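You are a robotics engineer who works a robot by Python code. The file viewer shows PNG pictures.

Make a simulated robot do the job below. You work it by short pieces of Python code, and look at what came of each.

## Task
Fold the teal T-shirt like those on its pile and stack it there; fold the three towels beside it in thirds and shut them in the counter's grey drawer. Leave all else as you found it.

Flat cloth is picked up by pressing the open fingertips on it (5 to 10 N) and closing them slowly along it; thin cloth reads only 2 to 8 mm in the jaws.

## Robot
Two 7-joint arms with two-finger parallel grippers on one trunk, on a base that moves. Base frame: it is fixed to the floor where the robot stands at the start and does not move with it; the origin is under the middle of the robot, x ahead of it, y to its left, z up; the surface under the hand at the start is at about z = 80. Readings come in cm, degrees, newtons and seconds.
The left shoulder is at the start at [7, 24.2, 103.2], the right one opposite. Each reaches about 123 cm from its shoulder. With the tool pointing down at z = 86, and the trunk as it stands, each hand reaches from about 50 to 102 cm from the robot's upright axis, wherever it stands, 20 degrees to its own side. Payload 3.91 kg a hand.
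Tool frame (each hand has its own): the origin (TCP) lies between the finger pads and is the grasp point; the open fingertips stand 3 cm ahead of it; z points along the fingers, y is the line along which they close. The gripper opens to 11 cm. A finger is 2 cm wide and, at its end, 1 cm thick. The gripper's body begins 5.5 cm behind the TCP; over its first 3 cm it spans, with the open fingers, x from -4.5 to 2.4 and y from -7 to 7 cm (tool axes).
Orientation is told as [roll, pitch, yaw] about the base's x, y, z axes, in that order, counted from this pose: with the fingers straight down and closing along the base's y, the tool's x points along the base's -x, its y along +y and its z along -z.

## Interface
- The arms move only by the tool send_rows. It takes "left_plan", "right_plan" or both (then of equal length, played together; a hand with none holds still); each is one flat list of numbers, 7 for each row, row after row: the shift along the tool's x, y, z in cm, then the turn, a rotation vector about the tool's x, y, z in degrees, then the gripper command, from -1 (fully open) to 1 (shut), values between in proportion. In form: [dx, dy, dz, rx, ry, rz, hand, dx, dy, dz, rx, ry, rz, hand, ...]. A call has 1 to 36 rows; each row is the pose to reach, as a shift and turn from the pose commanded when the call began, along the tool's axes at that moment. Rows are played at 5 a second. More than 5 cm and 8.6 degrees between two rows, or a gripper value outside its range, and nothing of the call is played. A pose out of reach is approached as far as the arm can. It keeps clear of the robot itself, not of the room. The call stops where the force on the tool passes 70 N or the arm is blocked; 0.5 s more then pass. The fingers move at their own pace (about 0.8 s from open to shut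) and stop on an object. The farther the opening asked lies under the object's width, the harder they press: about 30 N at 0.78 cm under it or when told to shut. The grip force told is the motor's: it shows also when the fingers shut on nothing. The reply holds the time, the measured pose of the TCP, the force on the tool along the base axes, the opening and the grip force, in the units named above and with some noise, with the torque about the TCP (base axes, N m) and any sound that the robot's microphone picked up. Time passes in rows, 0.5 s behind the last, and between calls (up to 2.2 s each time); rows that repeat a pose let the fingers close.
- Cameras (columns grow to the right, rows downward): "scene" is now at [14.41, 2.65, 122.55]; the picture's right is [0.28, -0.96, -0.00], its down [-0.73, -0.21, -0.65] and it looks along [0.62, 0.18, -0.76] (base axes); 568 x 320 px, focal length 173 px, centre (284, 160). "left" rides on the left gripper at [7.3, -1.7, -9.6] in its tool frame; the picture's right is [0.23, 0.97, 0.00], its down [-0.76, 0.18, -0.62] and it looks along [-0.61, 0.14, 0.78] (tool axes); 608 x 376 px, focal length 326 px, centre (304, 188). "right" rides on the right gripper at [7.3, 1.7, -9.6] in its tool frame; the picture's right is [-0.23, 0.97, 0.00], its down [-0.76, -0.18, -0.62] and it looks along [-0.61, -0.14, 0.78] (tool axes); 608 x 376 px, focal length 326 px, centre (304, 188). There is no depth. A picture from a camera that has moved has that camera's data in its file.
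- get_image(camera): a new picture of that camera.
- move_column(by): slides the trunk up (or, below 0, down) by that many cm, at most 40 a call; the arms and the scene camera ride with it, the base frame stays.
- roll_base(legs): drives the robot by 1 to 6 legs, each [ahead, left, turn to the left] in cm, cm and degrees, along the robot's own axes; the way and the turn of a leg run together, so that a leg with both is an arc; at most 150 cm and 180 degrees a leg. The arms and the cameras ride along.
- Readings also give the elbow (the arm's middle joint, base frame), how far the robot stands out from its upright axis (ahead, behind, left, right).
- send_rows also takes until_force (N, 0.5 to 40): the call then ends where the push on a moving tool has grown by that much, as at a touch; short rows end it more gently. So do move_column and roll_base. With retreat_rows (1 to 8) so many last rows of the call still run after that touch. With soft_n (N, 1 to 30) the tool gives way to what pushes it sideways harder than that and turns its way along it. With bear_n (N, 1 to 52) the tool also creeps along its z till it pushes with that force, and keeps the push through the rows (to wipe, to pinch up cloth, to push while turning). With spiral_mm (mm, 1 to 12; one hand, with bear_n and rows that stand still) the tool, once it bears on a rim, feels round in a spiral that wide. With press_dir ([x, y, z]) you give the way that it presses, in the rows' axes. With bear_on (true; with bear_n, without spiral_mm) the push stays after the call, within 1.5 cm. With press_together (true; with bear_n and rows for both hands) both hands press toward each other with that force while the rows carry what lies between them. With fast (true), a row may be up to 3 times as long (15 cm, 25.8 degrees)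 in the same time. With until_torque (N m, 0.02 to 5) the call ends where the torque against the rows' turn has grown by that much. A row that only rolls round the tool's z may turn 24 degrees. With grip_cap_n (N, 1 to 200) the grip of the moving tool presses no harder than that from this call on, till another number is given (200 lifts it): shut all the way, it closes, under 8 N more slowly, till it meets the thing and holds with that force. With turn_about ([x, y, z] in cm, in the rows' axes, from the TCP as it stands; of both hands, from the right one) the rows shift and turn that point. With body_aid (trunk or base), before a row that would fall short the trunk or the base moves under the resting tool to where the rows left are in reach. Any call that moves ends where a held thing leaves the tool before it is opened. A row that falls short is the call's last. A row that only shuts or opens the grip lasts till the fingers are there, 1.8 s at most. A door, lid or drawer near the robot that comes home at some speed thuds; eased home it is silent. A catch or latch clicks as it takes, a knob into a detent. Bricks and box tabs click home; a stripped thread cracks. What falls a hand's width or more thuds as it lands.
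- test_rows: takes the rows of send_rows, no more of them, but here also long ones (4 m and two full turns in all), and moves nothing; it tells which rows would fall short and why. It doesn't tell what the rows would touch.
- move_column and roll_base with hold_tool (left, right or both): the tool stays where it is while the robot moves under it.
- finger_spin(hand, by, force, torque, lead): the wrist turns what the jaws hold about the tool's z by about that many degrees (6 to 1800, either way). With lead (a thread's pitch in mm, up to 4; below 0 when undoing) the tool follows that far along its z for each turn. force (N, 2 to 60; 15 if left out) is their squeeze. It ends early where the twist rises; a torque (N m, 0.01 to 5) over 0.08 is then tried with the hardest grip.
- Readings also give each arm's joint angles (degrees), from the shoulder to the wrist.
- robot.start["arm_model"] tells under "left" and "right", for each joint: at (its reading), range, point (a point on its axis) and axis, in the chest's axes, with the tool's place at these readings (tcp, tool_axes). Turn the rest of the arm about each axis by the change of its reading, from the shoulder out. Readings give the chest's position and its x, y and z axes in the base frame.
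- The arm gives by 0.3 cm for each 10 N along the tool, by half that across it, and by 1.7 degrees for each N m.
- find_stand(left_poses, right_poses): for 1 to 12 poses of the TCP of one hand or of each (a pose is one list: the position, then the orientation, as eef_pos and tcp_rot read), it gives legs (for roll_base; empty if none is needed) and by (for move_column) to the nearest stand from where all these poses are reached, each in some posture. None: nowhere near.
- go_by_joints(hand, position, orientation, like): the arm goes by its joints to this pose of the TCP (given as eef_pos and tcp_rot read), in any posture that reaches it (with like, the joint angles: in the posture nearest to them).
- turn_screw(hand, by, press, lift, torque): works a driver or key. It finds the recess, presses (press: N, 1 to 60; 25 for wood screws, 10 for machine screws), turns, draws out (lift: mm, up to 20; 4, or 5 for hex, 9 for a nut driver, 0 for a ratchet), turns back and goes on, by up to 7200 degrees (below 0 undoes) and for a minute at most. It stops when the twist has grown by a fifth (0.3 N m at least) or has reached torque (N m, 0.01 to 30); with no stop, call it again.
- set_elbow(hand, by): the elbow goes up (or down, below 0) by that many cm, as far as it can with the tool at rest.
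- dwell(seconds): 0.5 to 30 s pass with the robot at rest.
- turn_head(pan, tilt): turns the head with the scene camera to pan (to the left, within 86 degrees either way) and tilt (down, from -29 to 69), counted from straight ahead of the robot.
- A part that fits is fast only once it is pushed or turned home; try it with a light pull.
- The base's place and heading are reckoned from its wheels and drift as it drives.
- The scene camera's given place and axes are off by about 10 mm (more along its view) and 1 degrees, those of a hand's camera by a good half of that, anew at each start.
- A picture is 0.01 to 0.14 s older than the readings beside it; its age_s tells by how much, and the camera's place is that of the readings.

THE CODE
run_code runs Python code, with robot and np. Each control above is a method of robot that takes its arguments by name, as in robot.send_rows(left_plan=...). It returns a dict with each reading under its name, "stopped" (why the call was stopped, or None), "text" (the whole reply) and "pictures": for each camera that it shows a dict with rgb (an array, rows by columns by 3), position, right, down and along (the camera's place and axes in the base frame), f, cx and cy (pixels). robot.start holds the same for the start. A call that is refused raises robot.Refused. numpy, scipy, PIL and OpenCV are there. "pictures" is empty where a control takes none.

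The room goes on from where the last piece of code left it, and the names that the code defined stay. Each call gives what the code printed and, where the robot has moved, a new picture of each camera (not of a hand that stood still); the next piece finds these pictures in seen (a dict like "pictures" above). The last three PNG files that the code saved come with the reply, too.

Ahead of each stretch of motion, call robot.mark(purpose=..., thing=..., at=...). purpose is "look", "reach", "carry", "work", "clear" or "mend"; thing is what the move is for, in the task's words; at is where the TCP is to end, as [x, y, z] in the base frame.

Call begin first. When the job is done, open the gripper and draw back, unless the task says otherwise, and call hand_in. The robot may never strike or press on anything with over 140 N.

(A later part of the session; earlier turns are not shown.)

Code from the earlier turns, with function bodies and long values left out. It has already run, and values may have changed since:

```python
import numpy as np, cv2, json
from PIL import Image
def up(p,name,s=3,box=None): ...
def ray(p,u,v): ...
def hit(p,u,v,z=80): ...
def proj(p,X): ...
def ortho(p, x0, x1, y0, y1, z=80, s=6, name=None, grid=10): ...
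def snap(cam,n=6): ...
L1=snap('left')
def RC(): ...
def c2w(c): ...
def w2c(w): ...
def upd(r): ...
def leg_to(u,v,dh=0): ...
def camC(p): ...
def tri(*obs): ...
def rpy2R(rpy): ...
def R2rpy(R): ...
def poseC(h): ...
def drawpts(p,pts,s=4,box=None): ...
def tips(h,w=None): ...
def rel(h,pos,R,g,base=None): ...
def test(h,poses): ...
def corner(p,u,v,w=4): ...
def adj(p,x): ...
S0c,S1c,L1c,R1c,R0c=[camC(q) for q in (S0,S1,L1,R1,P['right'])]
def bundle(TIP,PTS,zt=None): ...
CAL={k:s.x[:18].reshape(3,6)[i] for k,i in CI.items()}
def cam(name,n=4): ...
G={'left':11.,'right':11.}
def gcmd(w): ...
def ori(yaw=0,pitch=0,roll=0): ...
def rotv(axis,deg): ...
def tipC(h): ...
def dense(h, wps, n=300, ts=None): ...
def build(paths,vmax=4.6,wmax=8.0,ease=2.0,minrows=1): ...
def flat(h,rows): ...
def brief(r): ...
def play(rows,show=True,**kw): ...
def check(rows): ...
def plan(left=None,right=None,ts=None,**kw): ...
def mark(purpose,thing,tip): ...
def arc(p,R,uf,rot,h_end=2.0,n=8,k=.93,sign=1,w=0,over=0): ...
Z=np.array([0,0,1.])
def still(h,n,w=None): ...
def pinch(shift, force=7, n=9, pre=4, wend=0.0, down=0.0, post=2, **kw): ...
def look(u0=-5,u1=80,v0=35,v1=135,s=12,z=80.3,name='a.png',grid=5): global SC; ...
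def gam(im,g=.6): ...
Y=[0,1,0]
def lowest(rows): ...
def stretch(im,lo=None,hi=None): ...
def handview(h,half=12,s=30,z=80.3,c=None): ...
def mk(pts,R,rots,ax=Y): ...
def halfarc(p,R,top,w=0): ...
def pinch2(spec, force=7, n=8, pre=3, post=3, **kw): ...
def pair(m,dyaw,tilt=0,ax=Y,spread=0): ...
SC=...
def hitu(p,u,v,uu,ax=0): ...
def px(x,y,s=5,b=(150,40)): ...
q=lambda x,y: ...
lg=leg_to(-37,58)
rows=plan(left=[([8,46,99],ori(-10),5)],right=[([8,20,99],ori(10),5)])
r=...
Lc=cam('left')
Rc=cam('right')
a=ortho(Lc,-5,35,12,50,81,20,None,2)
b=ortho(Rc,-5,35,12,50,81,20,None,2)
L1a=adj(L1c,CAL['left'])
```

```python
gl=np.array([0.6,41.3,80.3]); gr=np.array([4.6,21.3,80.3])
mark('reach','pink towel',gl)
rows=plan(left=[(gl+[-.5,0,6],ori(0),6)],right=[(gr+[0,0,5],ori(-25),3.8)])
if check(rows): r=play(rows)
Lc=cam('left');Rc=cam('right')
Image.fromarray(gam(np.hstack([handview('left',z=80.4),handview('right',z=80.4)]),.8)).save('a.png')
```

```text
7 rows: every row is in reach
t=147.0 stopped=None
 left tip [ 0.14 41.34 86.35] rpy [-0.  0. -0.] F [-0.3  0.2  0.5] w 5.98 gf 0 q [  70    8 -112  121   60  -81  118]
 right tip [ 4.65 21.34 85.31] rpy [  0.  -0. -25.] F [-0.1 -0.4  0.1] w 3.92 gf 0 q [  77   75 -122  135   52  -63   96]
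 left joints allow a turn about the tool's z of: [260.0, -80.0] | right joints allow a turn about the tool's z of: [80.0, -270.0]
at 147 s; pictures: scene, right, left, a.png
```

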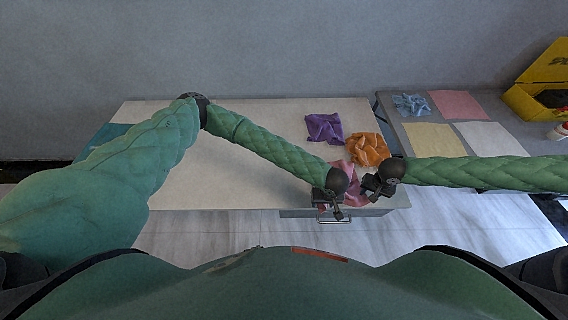

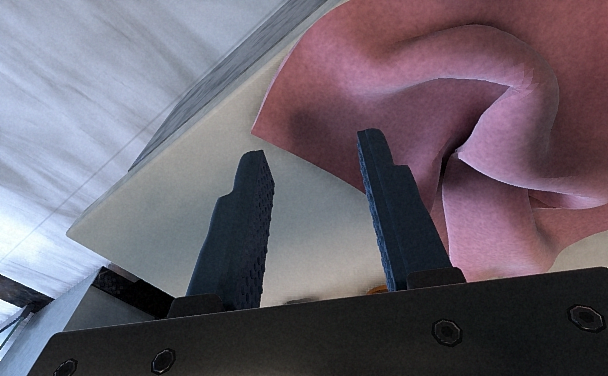

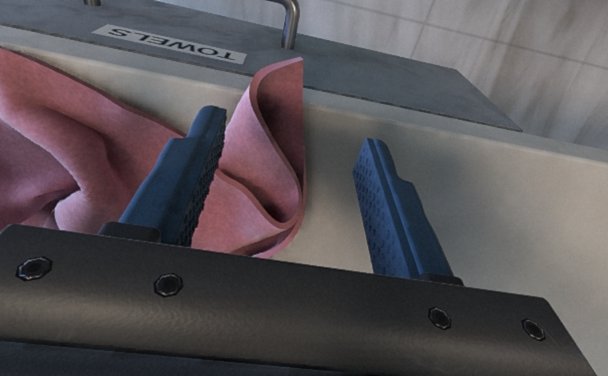

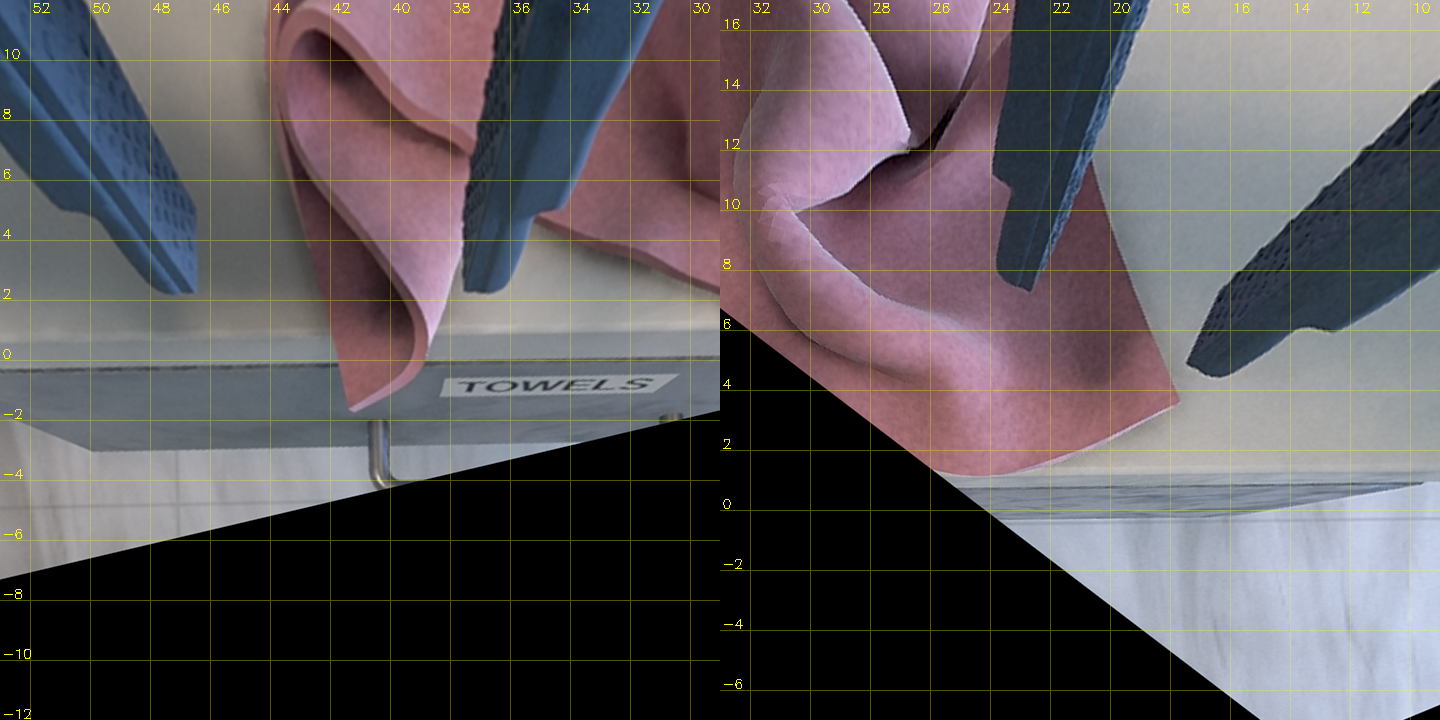

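```python
gl=np.array([0.3,40.3,80.15]); gr=np.array([5.0,20.9,80.1]); RL=ori(0); RR=ori(-23)
rows={'left':[(gl+dz*Z,RL,5.5) for dz in(3.5,1.8,.9,.4,.15,0)],'right':[(gr+dz*Z,RR,3.8) for dz in(3,1.6,.9,.5,.2,0)]}
r=play(rows,until_force=5)
def close(spec,n=6,dz=None,post=2):
    rows={}
    for h,sf in spec.items():
        p,R=tipC(h); w0=G[h]; p=p-Z*(dz or {}).get(h,0)
        rs=[(p+R[:,1]*sf*(w0-max(w0*(1-i/n),.6))/2,R,w0*(1-i/n)) for i in range(1,n+1)]
        rows[h]=rs+[rs[-1]]*post
    return play(rows)
```

```text
t=150.6 stopped=stopped in row 6 (right hand): the force on the tool changed by as much as was asked; the commanded pose now lies on the row's line, as far along as the tool got
 left tip [ 0.29 40.26 80.31] rpy [-0. -0. -0.] F [0.1 0.  0.2] w 5.48 gf 0 q [  66    7 -114  116   55  -78  117]
 right tip [ 5.03 20.92 80.49] rpy [ -0.   0. -23.] F [-0.1 -0.   2. ] w 3.72 gf 0 q [  74   72 -124  131   49  -59   96]
 left joints allow a turn about the tool's z of: [220.0, -120.0] | right joints allow a turn about the tool's z of: [80.0, -270.0] | stopped in row 6 (right hand): the force on the tool changed by as much as was asked; the commanded pose now lies on the row's line, as far along as the tool got
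at 151 s; pictures: scene, right, left
```

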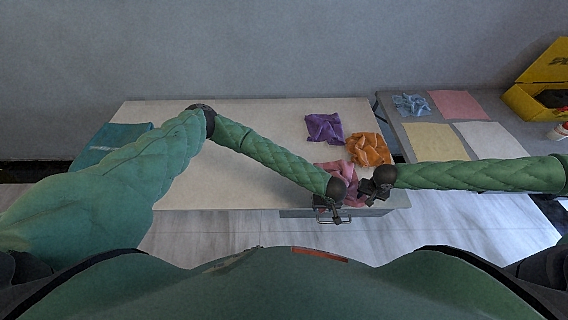

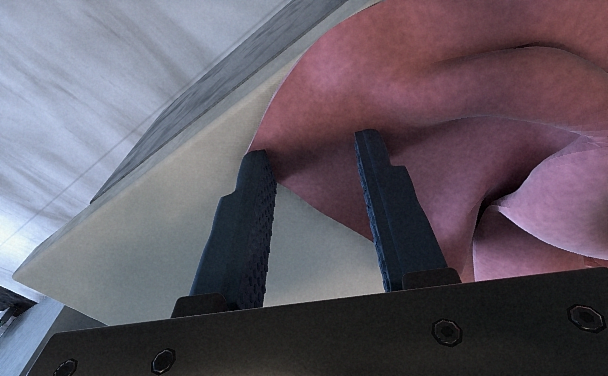

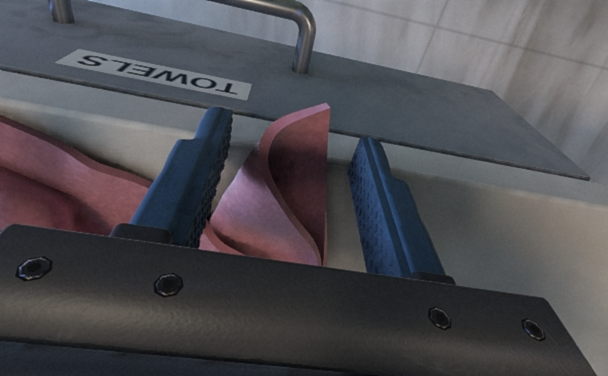

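```python
r=close({'left':0,'right':0.01+1},dz={'left':.2,'right':.2})
```

```text
t=157.2 stopped=None
 left tip [ 0.32 40.27 80.07] rpy [-0. -0.  0.] F [-0.1 -0.   0.4] w 0.58 gf 26 q [  66    7 -114  116   55  -78  117]
 right tip [ 5.61 22.25 80.41] rpy [ -0.   0. -23.] F [-0.7 -1.1  6. ] w 0.72 gf 3 q [  73   70 -123  130   49  -60   97]
 left joints allow a turn about the tool's z of: [220.0, -130.0] | right joints allow a turn about the tool's z of: [80.0, -270.0]
at 157 s; pictures: scene, right, left
```

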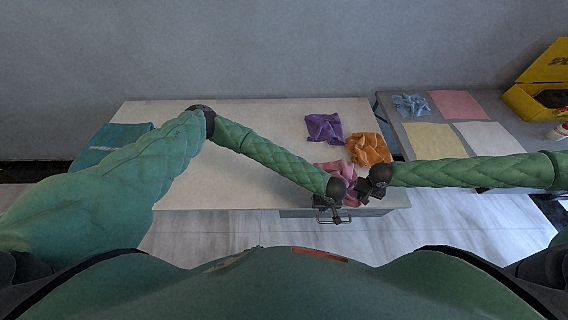

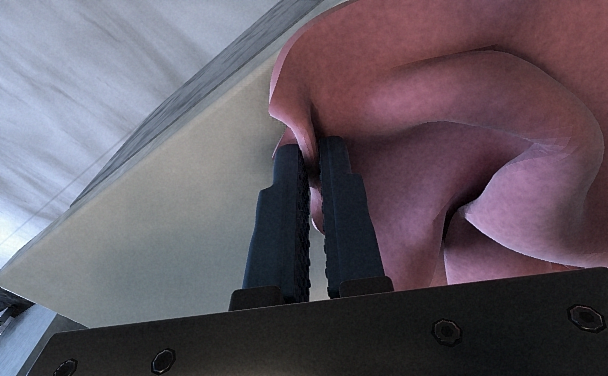

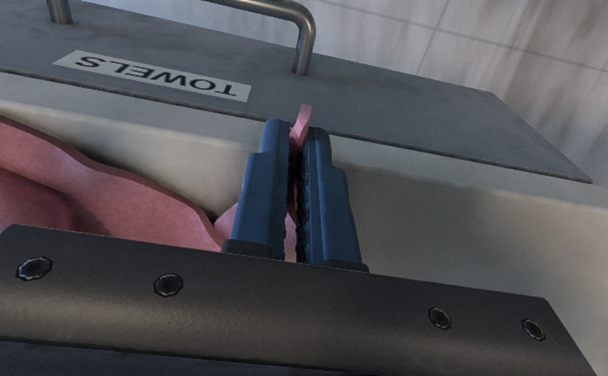

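```python
pl,Rl=tipC('left'); pr,Rr_=tipC('right')
mark('work','pink towel',[30,86,122])
rows=plan(left=[([3,47,94],ori(-10),0),([14,66,113],ori(-40),0),([28,86,122],ori(-65),0)],right=[([6,25,94],ori(-28),0),([15,39,113],ori(-45),0),([28,56,122],ori(-60),0)],ease=3)
if check(rows): r=play(rows)
def front(p,uu,v0,v1,z0,z1,s=14,name=None):
    q=dict(p); M=np.array([[0,0,1.],[0,1,0],[-1,0,0]])
    q['position']=M@p['position']
    for k in('right','down','along'): q[k]=M@p[k]
    return ortho(q,z0,z1,v0,v1,-uu,s,name,5)
SC=cam('scene'); up(SC,'a.png',6,(170,40,370,220)); front(SC,28,40,100,75,130,name='b.png');
```

```text
19 rows: every row is in reach
t=162.2 stopped=None
 left tip [ 27.89  86.15 121.96] rpy [ -0.  -0. -65.] F [-0.1 -0.   0. ] w 0.56 gf 25 q [103  61 -97 121  97 -90  -5]
 right tip [ 27.95  56.2  121.75] rpy [ -0.  -0. -60.] F [-0.1  0.2 -0.2] w 0.46 gf 30 q [102  33 -96 116  98 -86 143]
 left joints allow a turn about the tool's z of: [160.0, -180.0] | right joints allow a turn about the tool's z of: [30.0, -310.0]
at 165 s; pictures: scene, right, left, a.png, b.png
```

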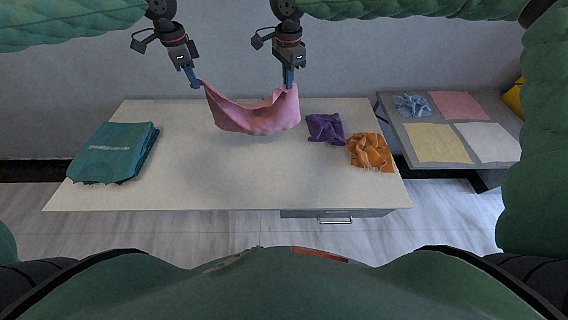

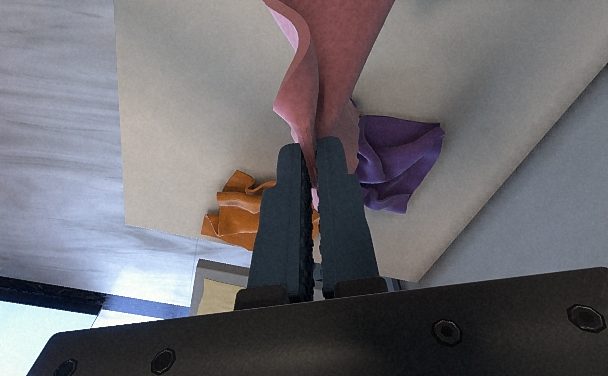

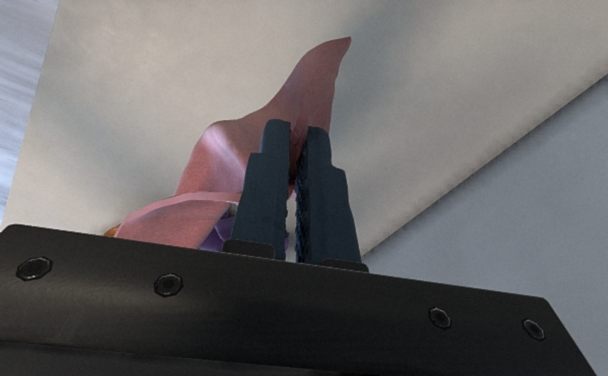

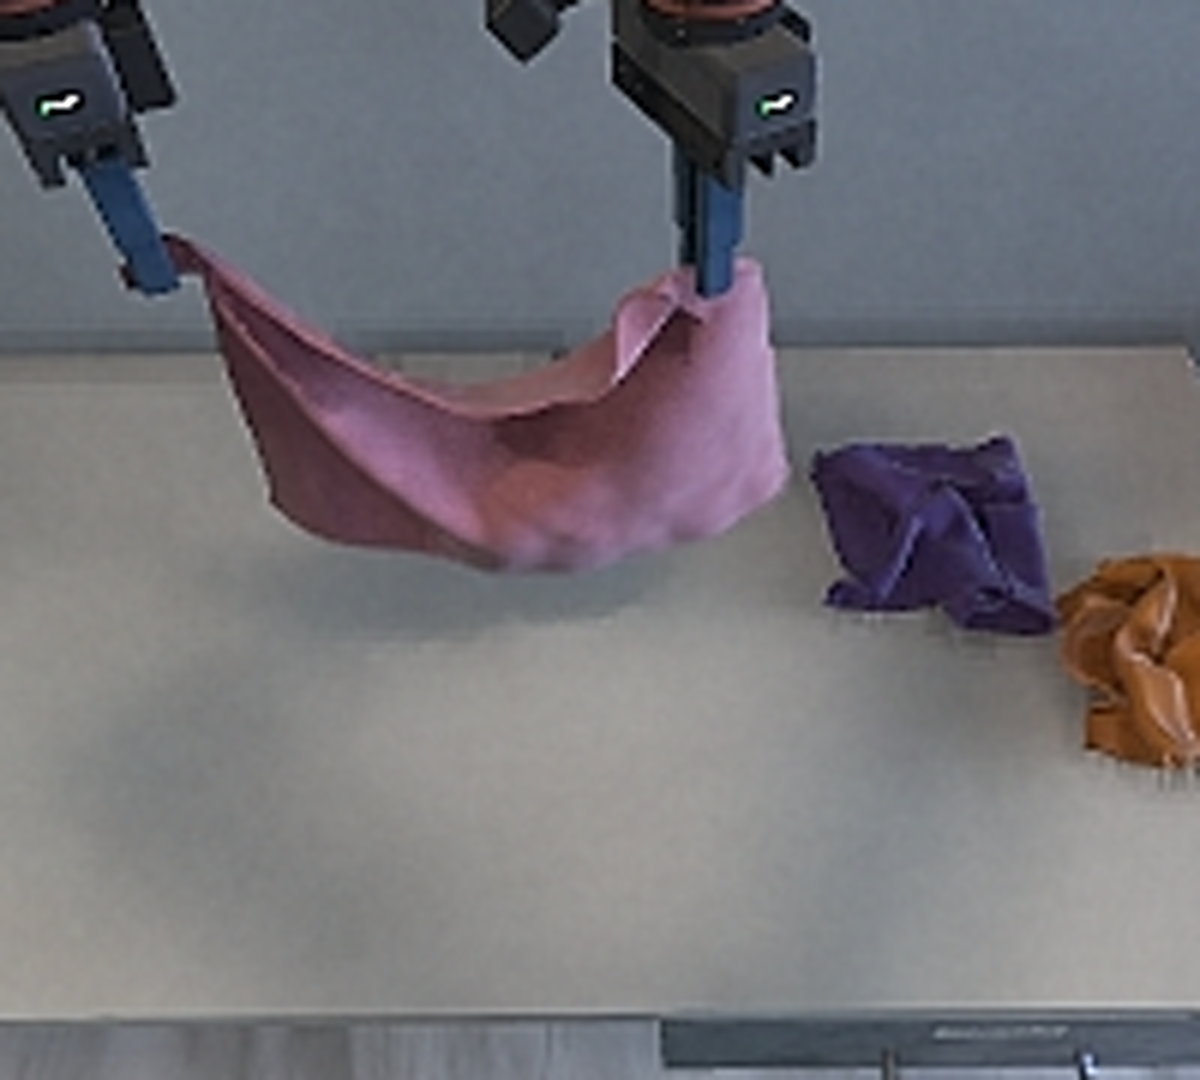

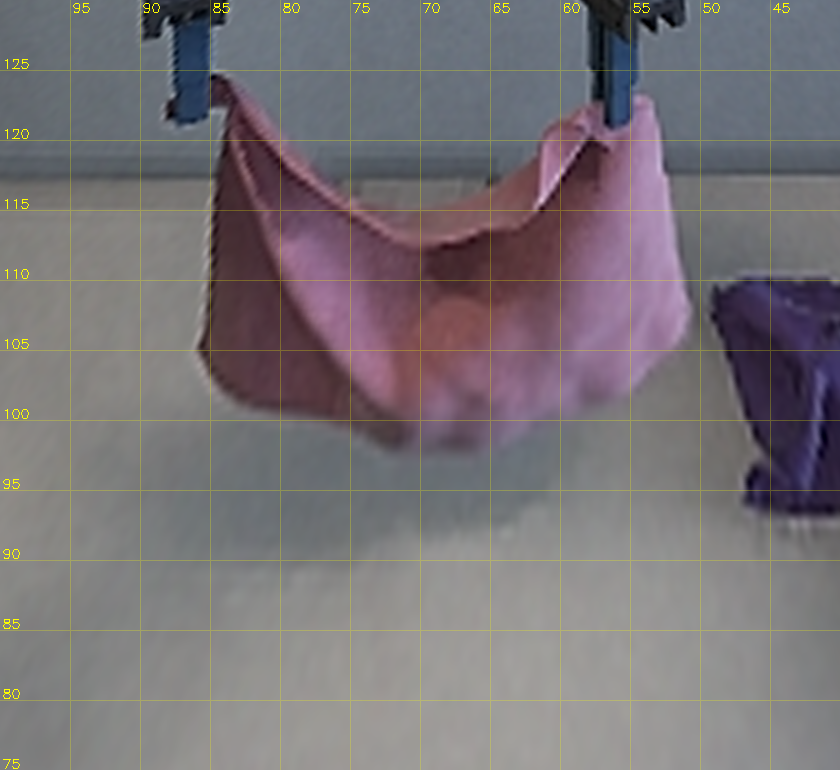

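```python
pl,Rl=tipC('left'); pr,Rr_=tipC('right')
rows=plan(left=[(pl+[0,5,0],Rl,0)],right=[(pr+[0,-3,0],Rr_,0)],vmax=.6,ease=0)
r=play(rows,until_force=2.0)
SC=cam('scene'); up(SC,'a.png',6,(170,40,370,220)); front(SC,28,40,100,75,130,name='b.png');
```

```text
t=167.4 stopped=stopped in row 9 (left hand): the force on the tool changed by as much as was asked; the commanded pose now lies on the row's line, as far along as the tool got
 left tip [ 27.93  90.05 121.94] rpy [ -0.  -0. -65.] F [ 0.1 -1.5 -0.2] w 0.56 gf 25 q [103  64 -98 121  97 -90 -10]
 right tip [ 27.93  53.74 121.66] rpy [ -0.  -0. -60.] F [0.5 1.3 0. ] w 0.46 gf 29 q [102  36 -96 118  98 -86 142]
 left joints allow a turn about the tool's z of: [160.0, -180.0] | right joints allow a turn about the tool's z of: [30.0, -310.0] | stopped in row 9 (left hand): the force on the tool changed by as much as was asked; the commanded pose now lies on the row's line, as far along as the tool got
at 170 s; pictures: scene, right, left, a.png, b.png
```

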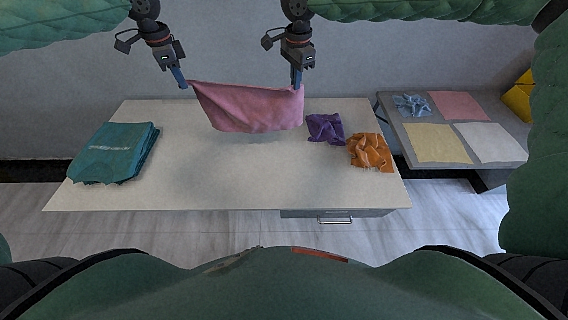

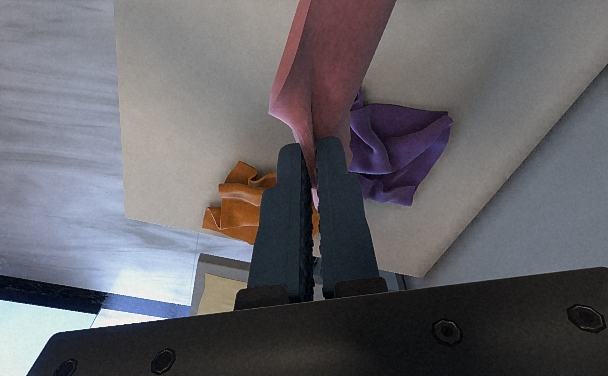

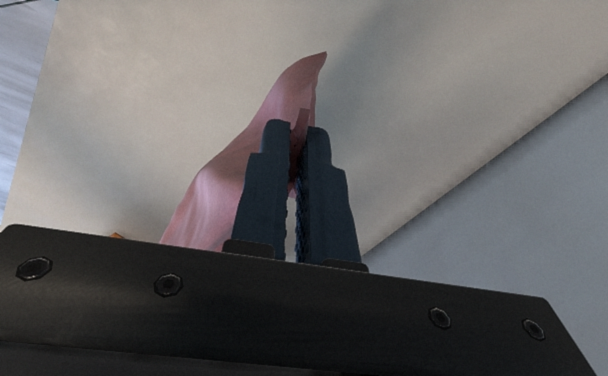

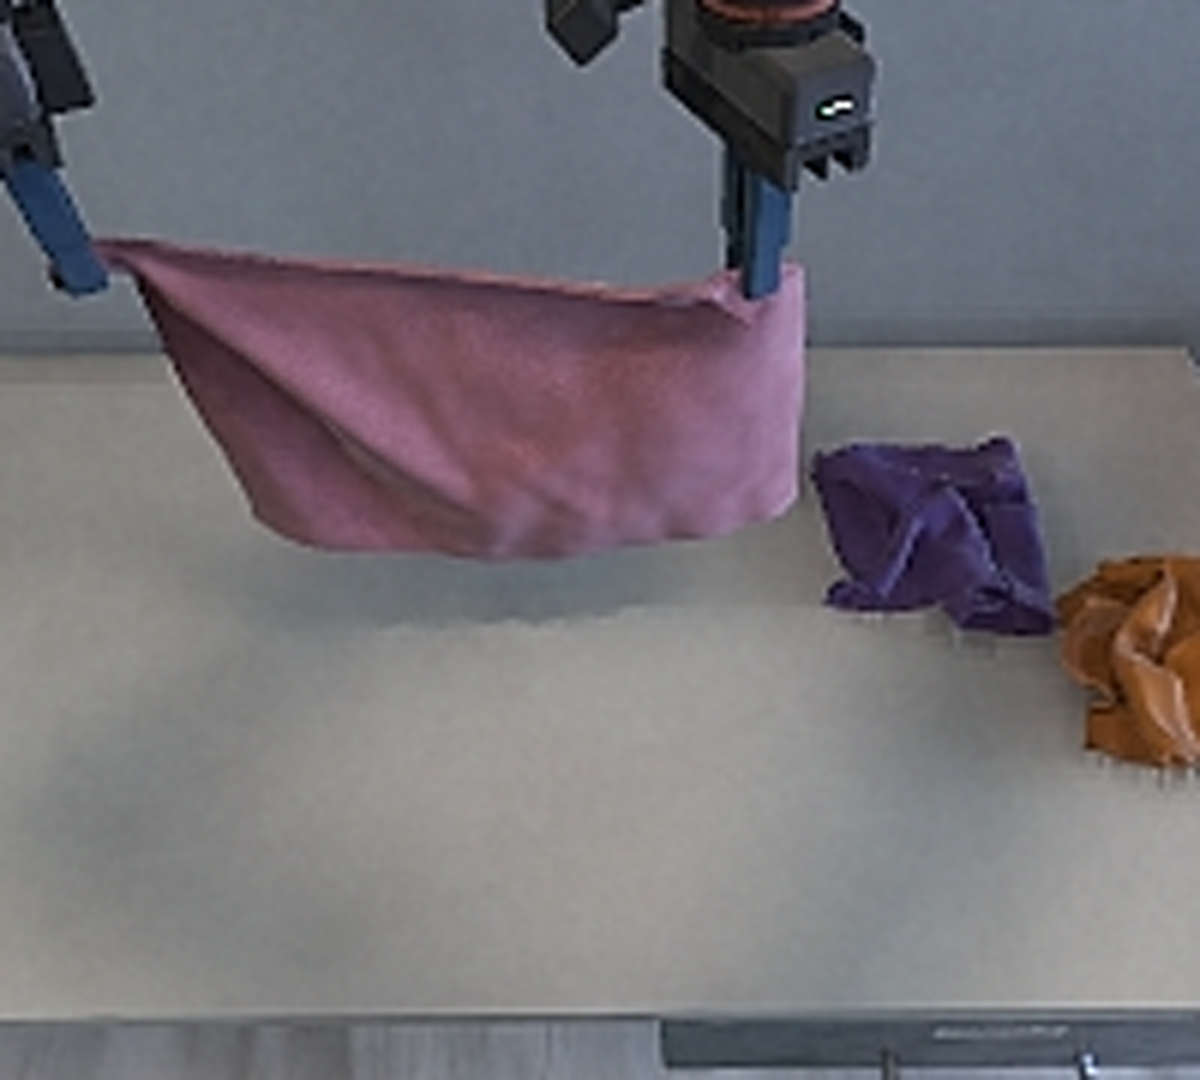

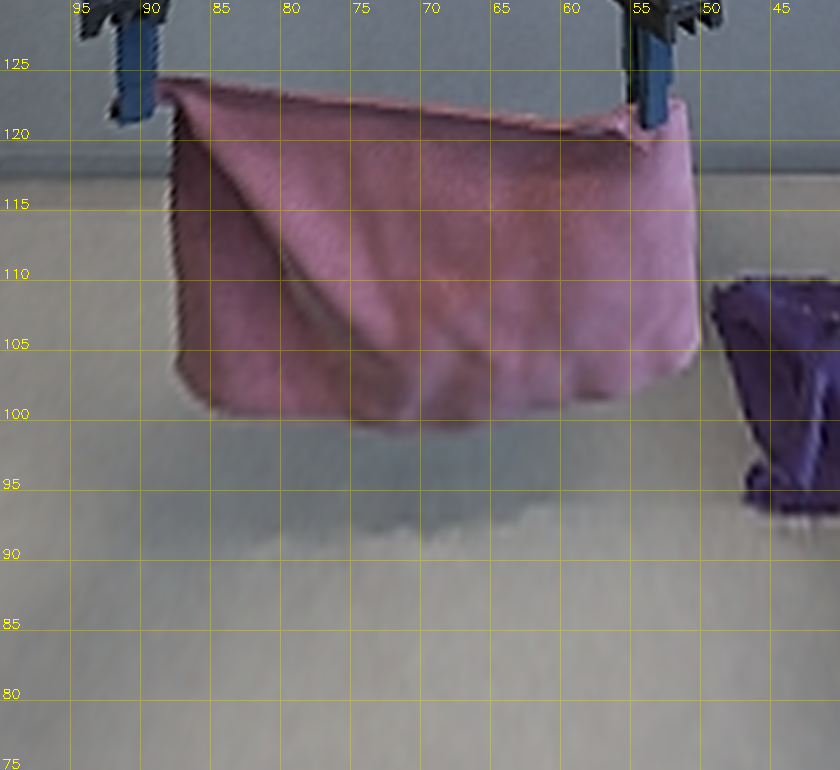

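```python
mark('carry','pink towel',[5,70,82])
r=upd(robot.roll_base(legs=[leg_to(-37,78)])); brief(r)
pl,Rl=tipC('left'); pr,Rr_=tipC('right'); print((pl+pr)/2)
Ux=[1,0,0]
for top in (45,35,25):
    W=[pair([27,96,120],22,spread=-.3),pair([25,101,116],48,spread=-.3),pair([23.5,104,112],74,spread=-.3),pair([23,102,107.5],90,5,Ux,-.3),pair([23,96,102],90,top*.35,Ux,-.3),pair([23,87,94],90,top*.65,Ux,-.3),pair([23,78,86.5],90,top*.9,Ux,-.3),pair([23,70,82.3],90,top,Ux,-.3)]
    rows=plan(left=[w[0] for w in W],right=[w[1] for w in W],vmax=4,wmax=7,ease=3)
    ok=check(rows)
    if ok: break
print(top,lowest(rows))
if ok:
    r=play(rows)
    look(-5,60,45,115,15,80.5,'b.png'); up(SC,'a.png',6,(190,70,390,230))
```

```text
t=173.4 stopped=None
 left tip [ 28.05 111.01 121.89] rpy [ -0.  -0. -65.] F [-0.4 -1.1  0. ] w 0.56 gf 24 q [103  64 -98 121  97 -90 -10]
 right tip [ 27.79  74.74 121.76] rpy [ -0.  -0. -60.] F [0.2 1.  0.3] w 0.46 gf 30 q [102  36 -96 118  98 -86 142]
[ 27.92328535  92.87583593 121.8250515 ]
27 rows: left hand would fall short: row 11, 12, 13, 14, 15, 16, 17, 18, 19, 20, 21, 22 (row 11: joint 4 at its end (1 is at the shoulder); short by 1.6 cm and 5.0 degrees; another posture of the arm reaches the last pose; with body_aid the robot looks for a place from which the rows are in reach)
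27 rows: left hand would fall short: row 11, 12, 13, 14, 15, 16, 17, 18, 19, 20, 21 (row 11: joint 4 at its end (1 is at the shoulder); short by 1.5 cm and 4.0 degrees; another posture of the arm reaches the last pose; with body_aid the robot looks for a place from which the rows are in reach)
27 rows: left hand would fall short: row 11, 12, 13, 14, 15, 16, 17, 18, 19, 20, 21 (row 11: joint 4 at its end (1 is at the shoulder); short by 1.3 cm and 3.0 degrees; another posture of the arm reaches the last pose; with body_aid the robot looks for a place from which the rows are in reach)
25 {'left': np.float64(87.2), 'right': np.float64(87.2)}
at 175 s; pictures: scene, right, left
```

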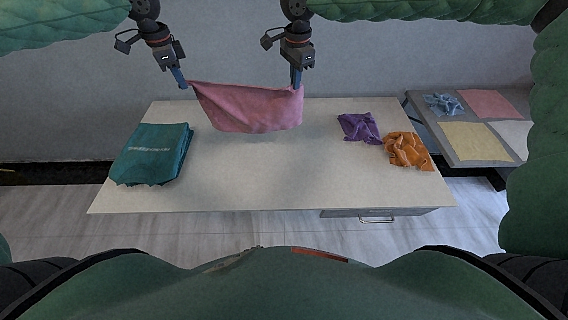

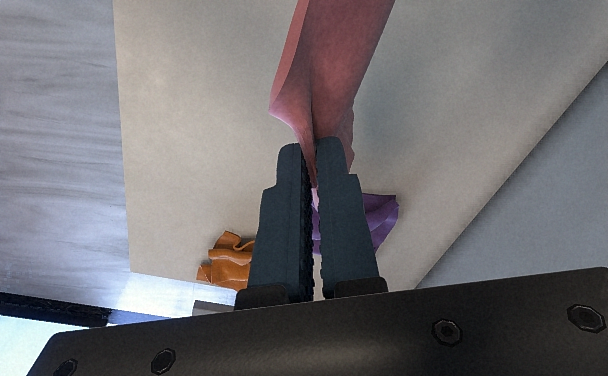

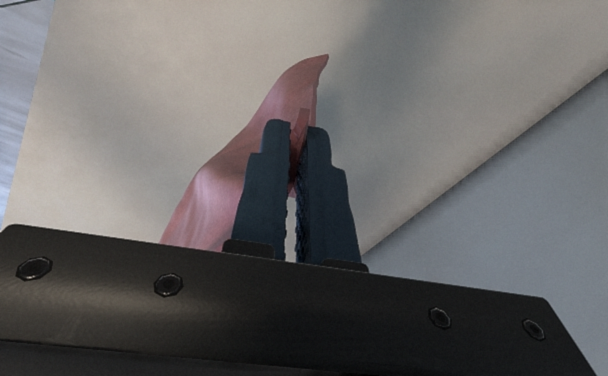

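```python
def lean(w,a): return (w[0],rotv(Y,a)@w[1],w[2])
for top,um in ((45,25),(35,25),(45,27),(35,27)):
    W=[pair([28,95,119.5],22,spread=-.3),pair([28,99,115],48,spread=-.3),pair([um+1.5,102,111],74,spread=-.3),pair([um,101,107],90,5,Ux,-.3),pair([um,96,102],90,top*.35,Ux,-.3),pair([um,87,94],90,top*.65,Ux,-.3),pair([um,78,86.5],90,top*.9,Ux,-.3),pair([um,70,82.3],90,top,Ux,-.3)]
    ln=[5,13,22,26,24,18,10,5]
    rows=plan(left=[lean(w[0],a) for w,a in zip(W,ln)],right=[w[1] for w in W],vmax=4,wmax=7,ease=3)
    ok=check(rows)
    if ok: break
print(top,um,lowest(rows))
if ok:
    r=play(rows)
    look(-5,60,45,115,15,80.5,'b.png'); up(SC,'a.png',6,(190,70,390,230))
```

```text
27 rows: every row is in reach
45 25 {'left': np.float64(83.7), 'right': np.float64(83.7)}
t=184.9 stopped=None
 left tip [ 7.07 70.11 82.19] rpy [ 44. -13.  17.] F [-0.3 -0.9  0.4] w 0.52 gf 24 q [  76   -4 -124  100   88 -102  133]
 right tip [43.   69.72 82.27] rpy [ 41. -21.  22.] F [-0.1 -0.5  0. ] w 0.46 gf 30 q [ 56  40 -82  84 107 -46  -5]
 left joints allow a turn about the tool's z of: [300.0, -40.0] | right joints allow a turn about the tool's z of: [210.0, -160.0]
at 185 s; pictures: scene, right, left, b.png, a.png
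```

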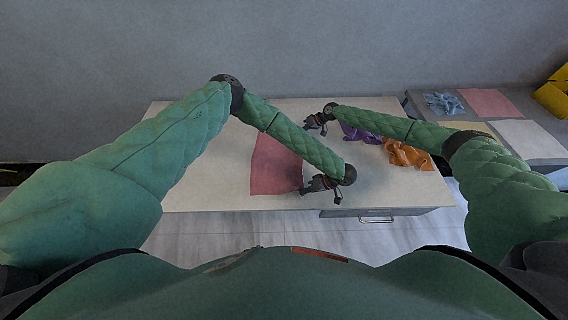

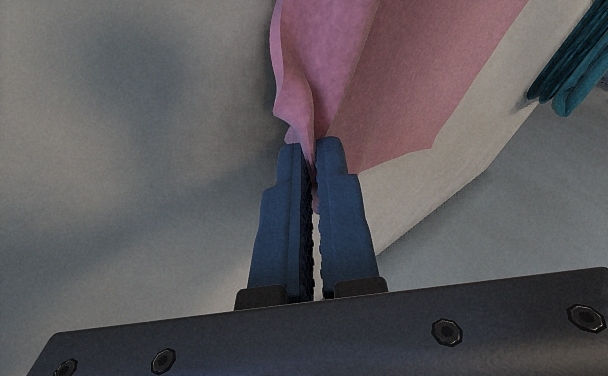

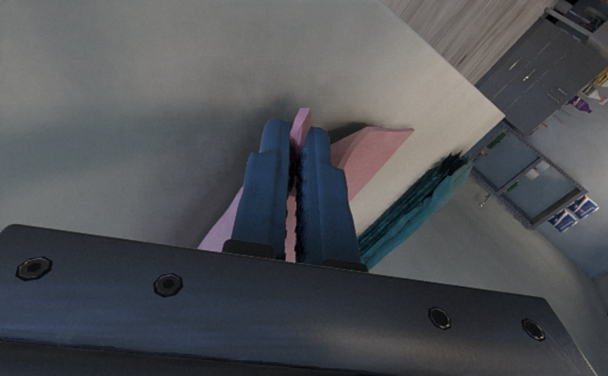

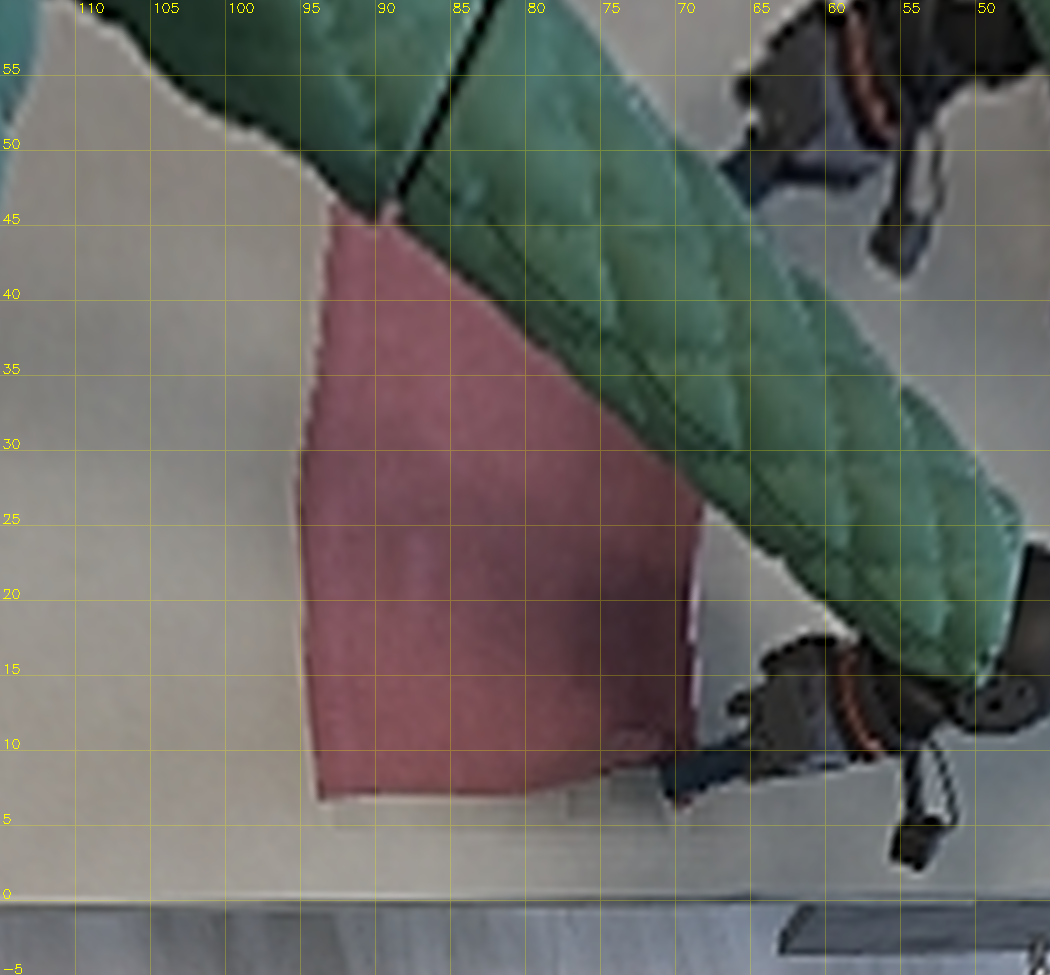

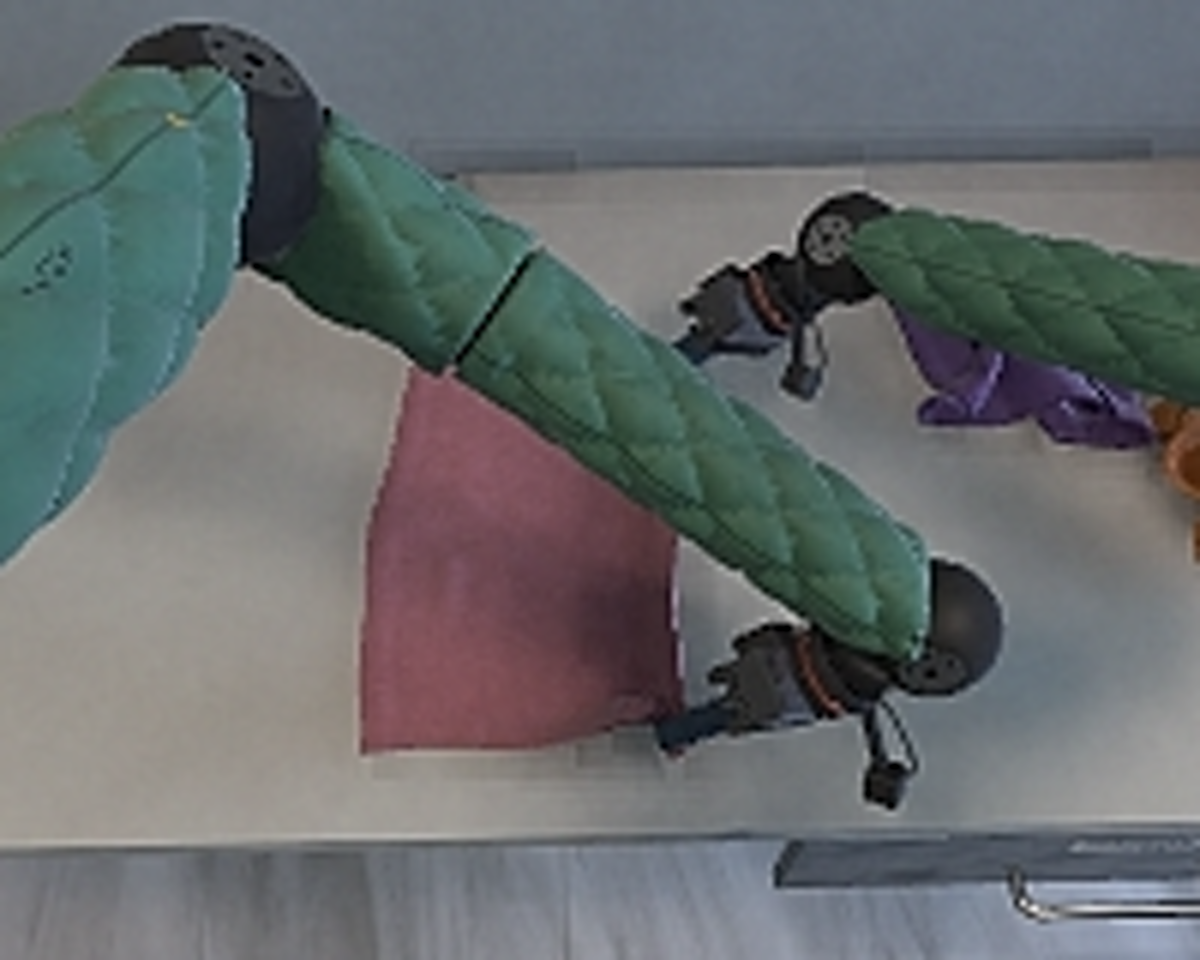

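```python
pl,Rl=tipC('left'); pr,Rr_=tipC('right')
mark('reach','pink towel',[42,90,81])
rows=plan(left=[(pl+[0,-.6,.3],Rl,2.5),(pl+[-.5,-4.5,2],Rl,3),([12,72,94],ori(0,0,15),3.6),([30,90,97],ori(-55),3.6),([40,91,94],ori(-90),3.6)],
          right=[(pr+[0,-.6,.3],Rr_,2.5),(pr+[.5,-4.5,2],Rr_,3),([44,62,92],ori(45,0,15),3.6),([42,66,96],ori(75),3.6),([40,69,94],ori(90),3.6)],ts=[1,2,6,12,16],ease=4)
if check(rows): r=play(rows)
Lc=cam('left');Rc=cam('right')
a=ortho(Lc,20,56,62,100,80.4,20,None,2);b=ortho(Rc,20,56,62,100,80.4,20,None,2)
Image.fromarray(gam(np.hstack([a,b]),.8)).save('a.png'); look(-5,60,45,115,15,80.4,'b.png');
```

```text
22 rows: every row is in reach
t=190.5 stopped=None
 left tip [39.95 91.15 94.03] rpy [  0.  -0. -90.] F [0.1 0.  0.5] w 3.52 gf 0 q [  92   35 -115  100   86  -65  -25]
 right tip [40.05 69.05 94.01] rpy [ 0. -0. 90.] F [0.3 0.1 0.1] w 3.66 gf 0 q [  80   35 -100   99   79  -76  -24]
 left joints allow a turn about the tool's z of: [140.0, -200.0] | right joints allow a turn about the tool's z of: [200.0, -140.0]
at 191 s; pictures: scene, right, left, a.png, b.png
```

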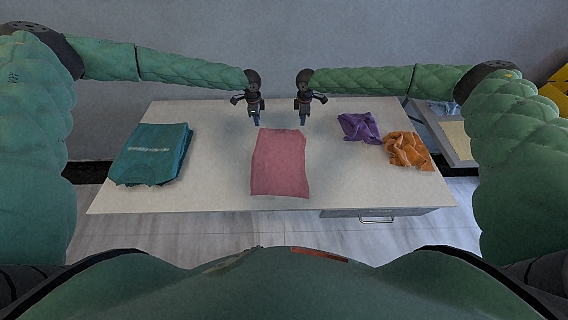

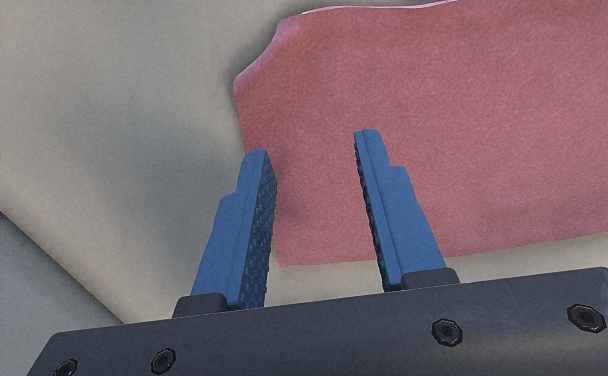

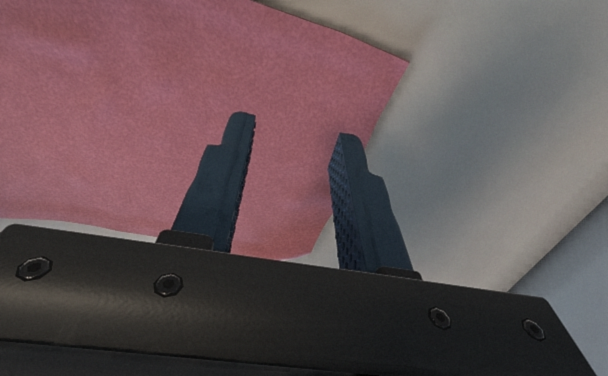

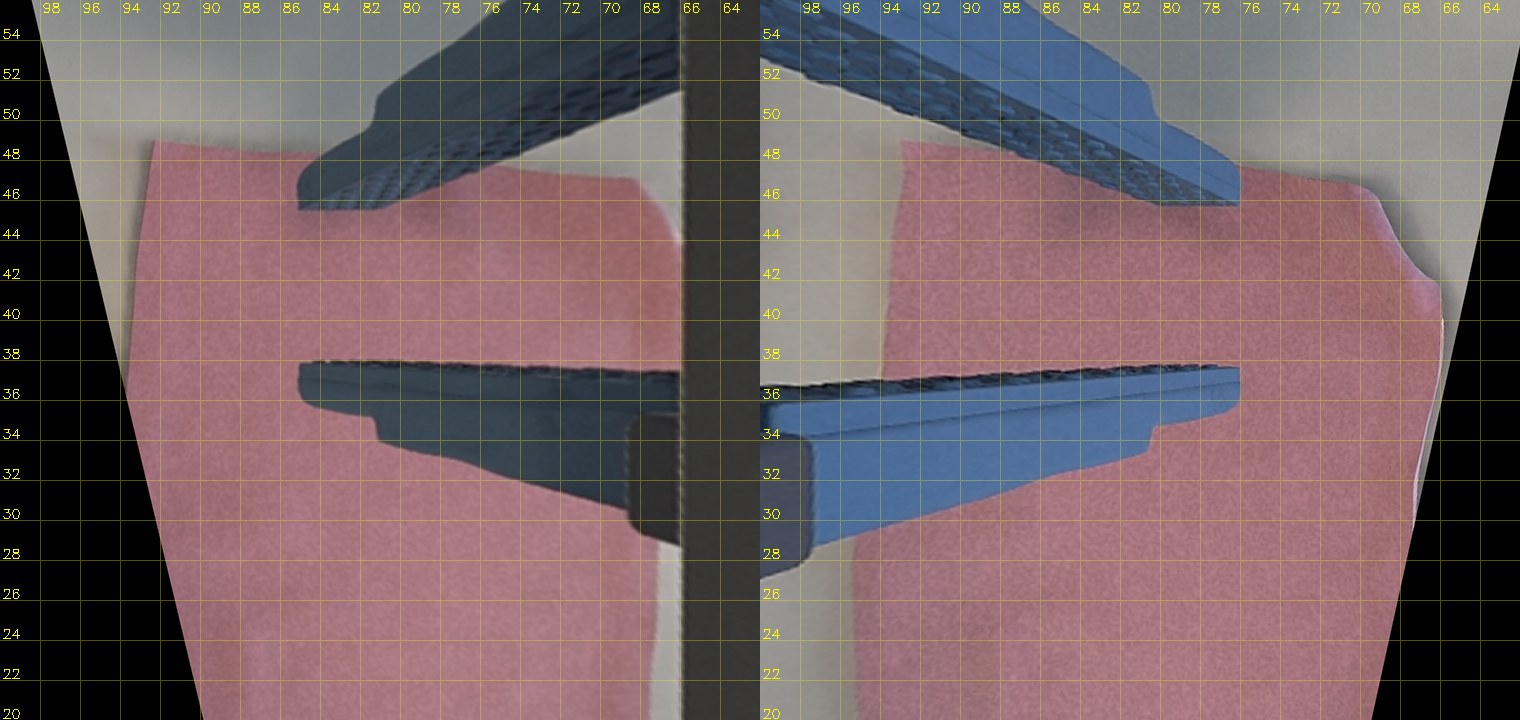

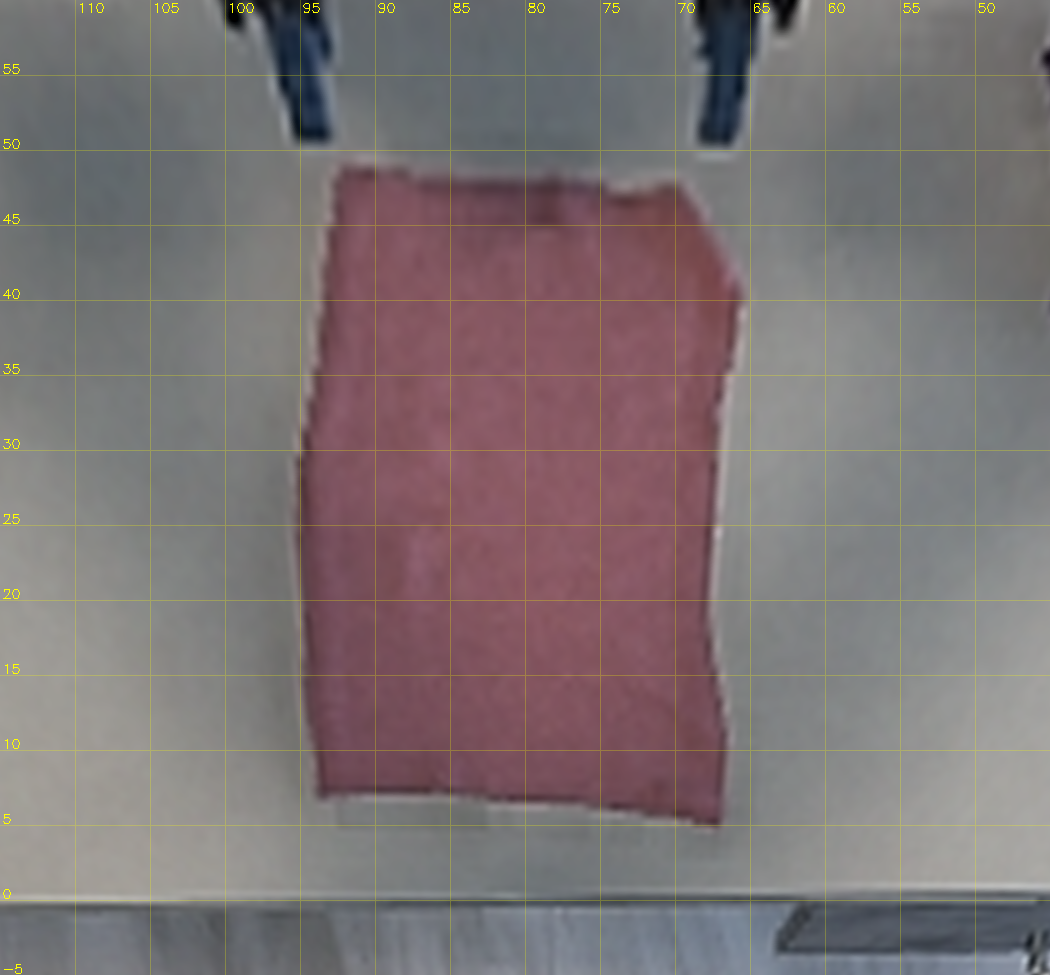

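```python
def touch(spec,force=4):
    # spec: hand -> (tip target, R, opening); from just above, down to touch
    rows={h:[(np.asarray(p,float)+dz*Z,R,w) for dz in(.7,.35,.1,-.1,-.3)] for h,(p,R,w) in spec.items()}
    return play(rows,until_force=force)
gl=np.array([45.8,90.0,80.4]); gr=np.array([44.45,73.3,80.4]); RL=ori(-94); RR=ori(86)
rows=plan(left=[(gl+4*Z,RL,3.2),(gl+1.2*Z,RL,3.2)],right=[(gr+4*Z,RR,3.2),(gr+1.2*Z,RR,3.2)],ts=[3,4])
if check(rows):
    r=play(rows)
    Image.fromarray(gam(np.hstack([handview('left',z=80.4),handview('right',z=80.4)]),.8)).save('a.png')
```

```text
6 rows: every row is in reach
t=192.2 stopped=None
 left tip [45.76 89.98 81.61] rpy [  0.   0. -94.] F [-0.3  0.2  0.4] w 3.22 gf 0 q [  83   27 -117   83   86  -59  -35]
 right tip [44.44 73.3  81.59] rpy [-0. -0. 86.] F [-0.1 -0.2  0.2] w 3.24 gf 0 q [  73   26 -101   83   75  -69  -24]
 left joints allow a turn about the tool's z of: [130.0, -210.0] | right joints allow a turn about the tool's z of: [200.0, -140.0]
at 192 s; pictures: scene, right, left, a.png
```

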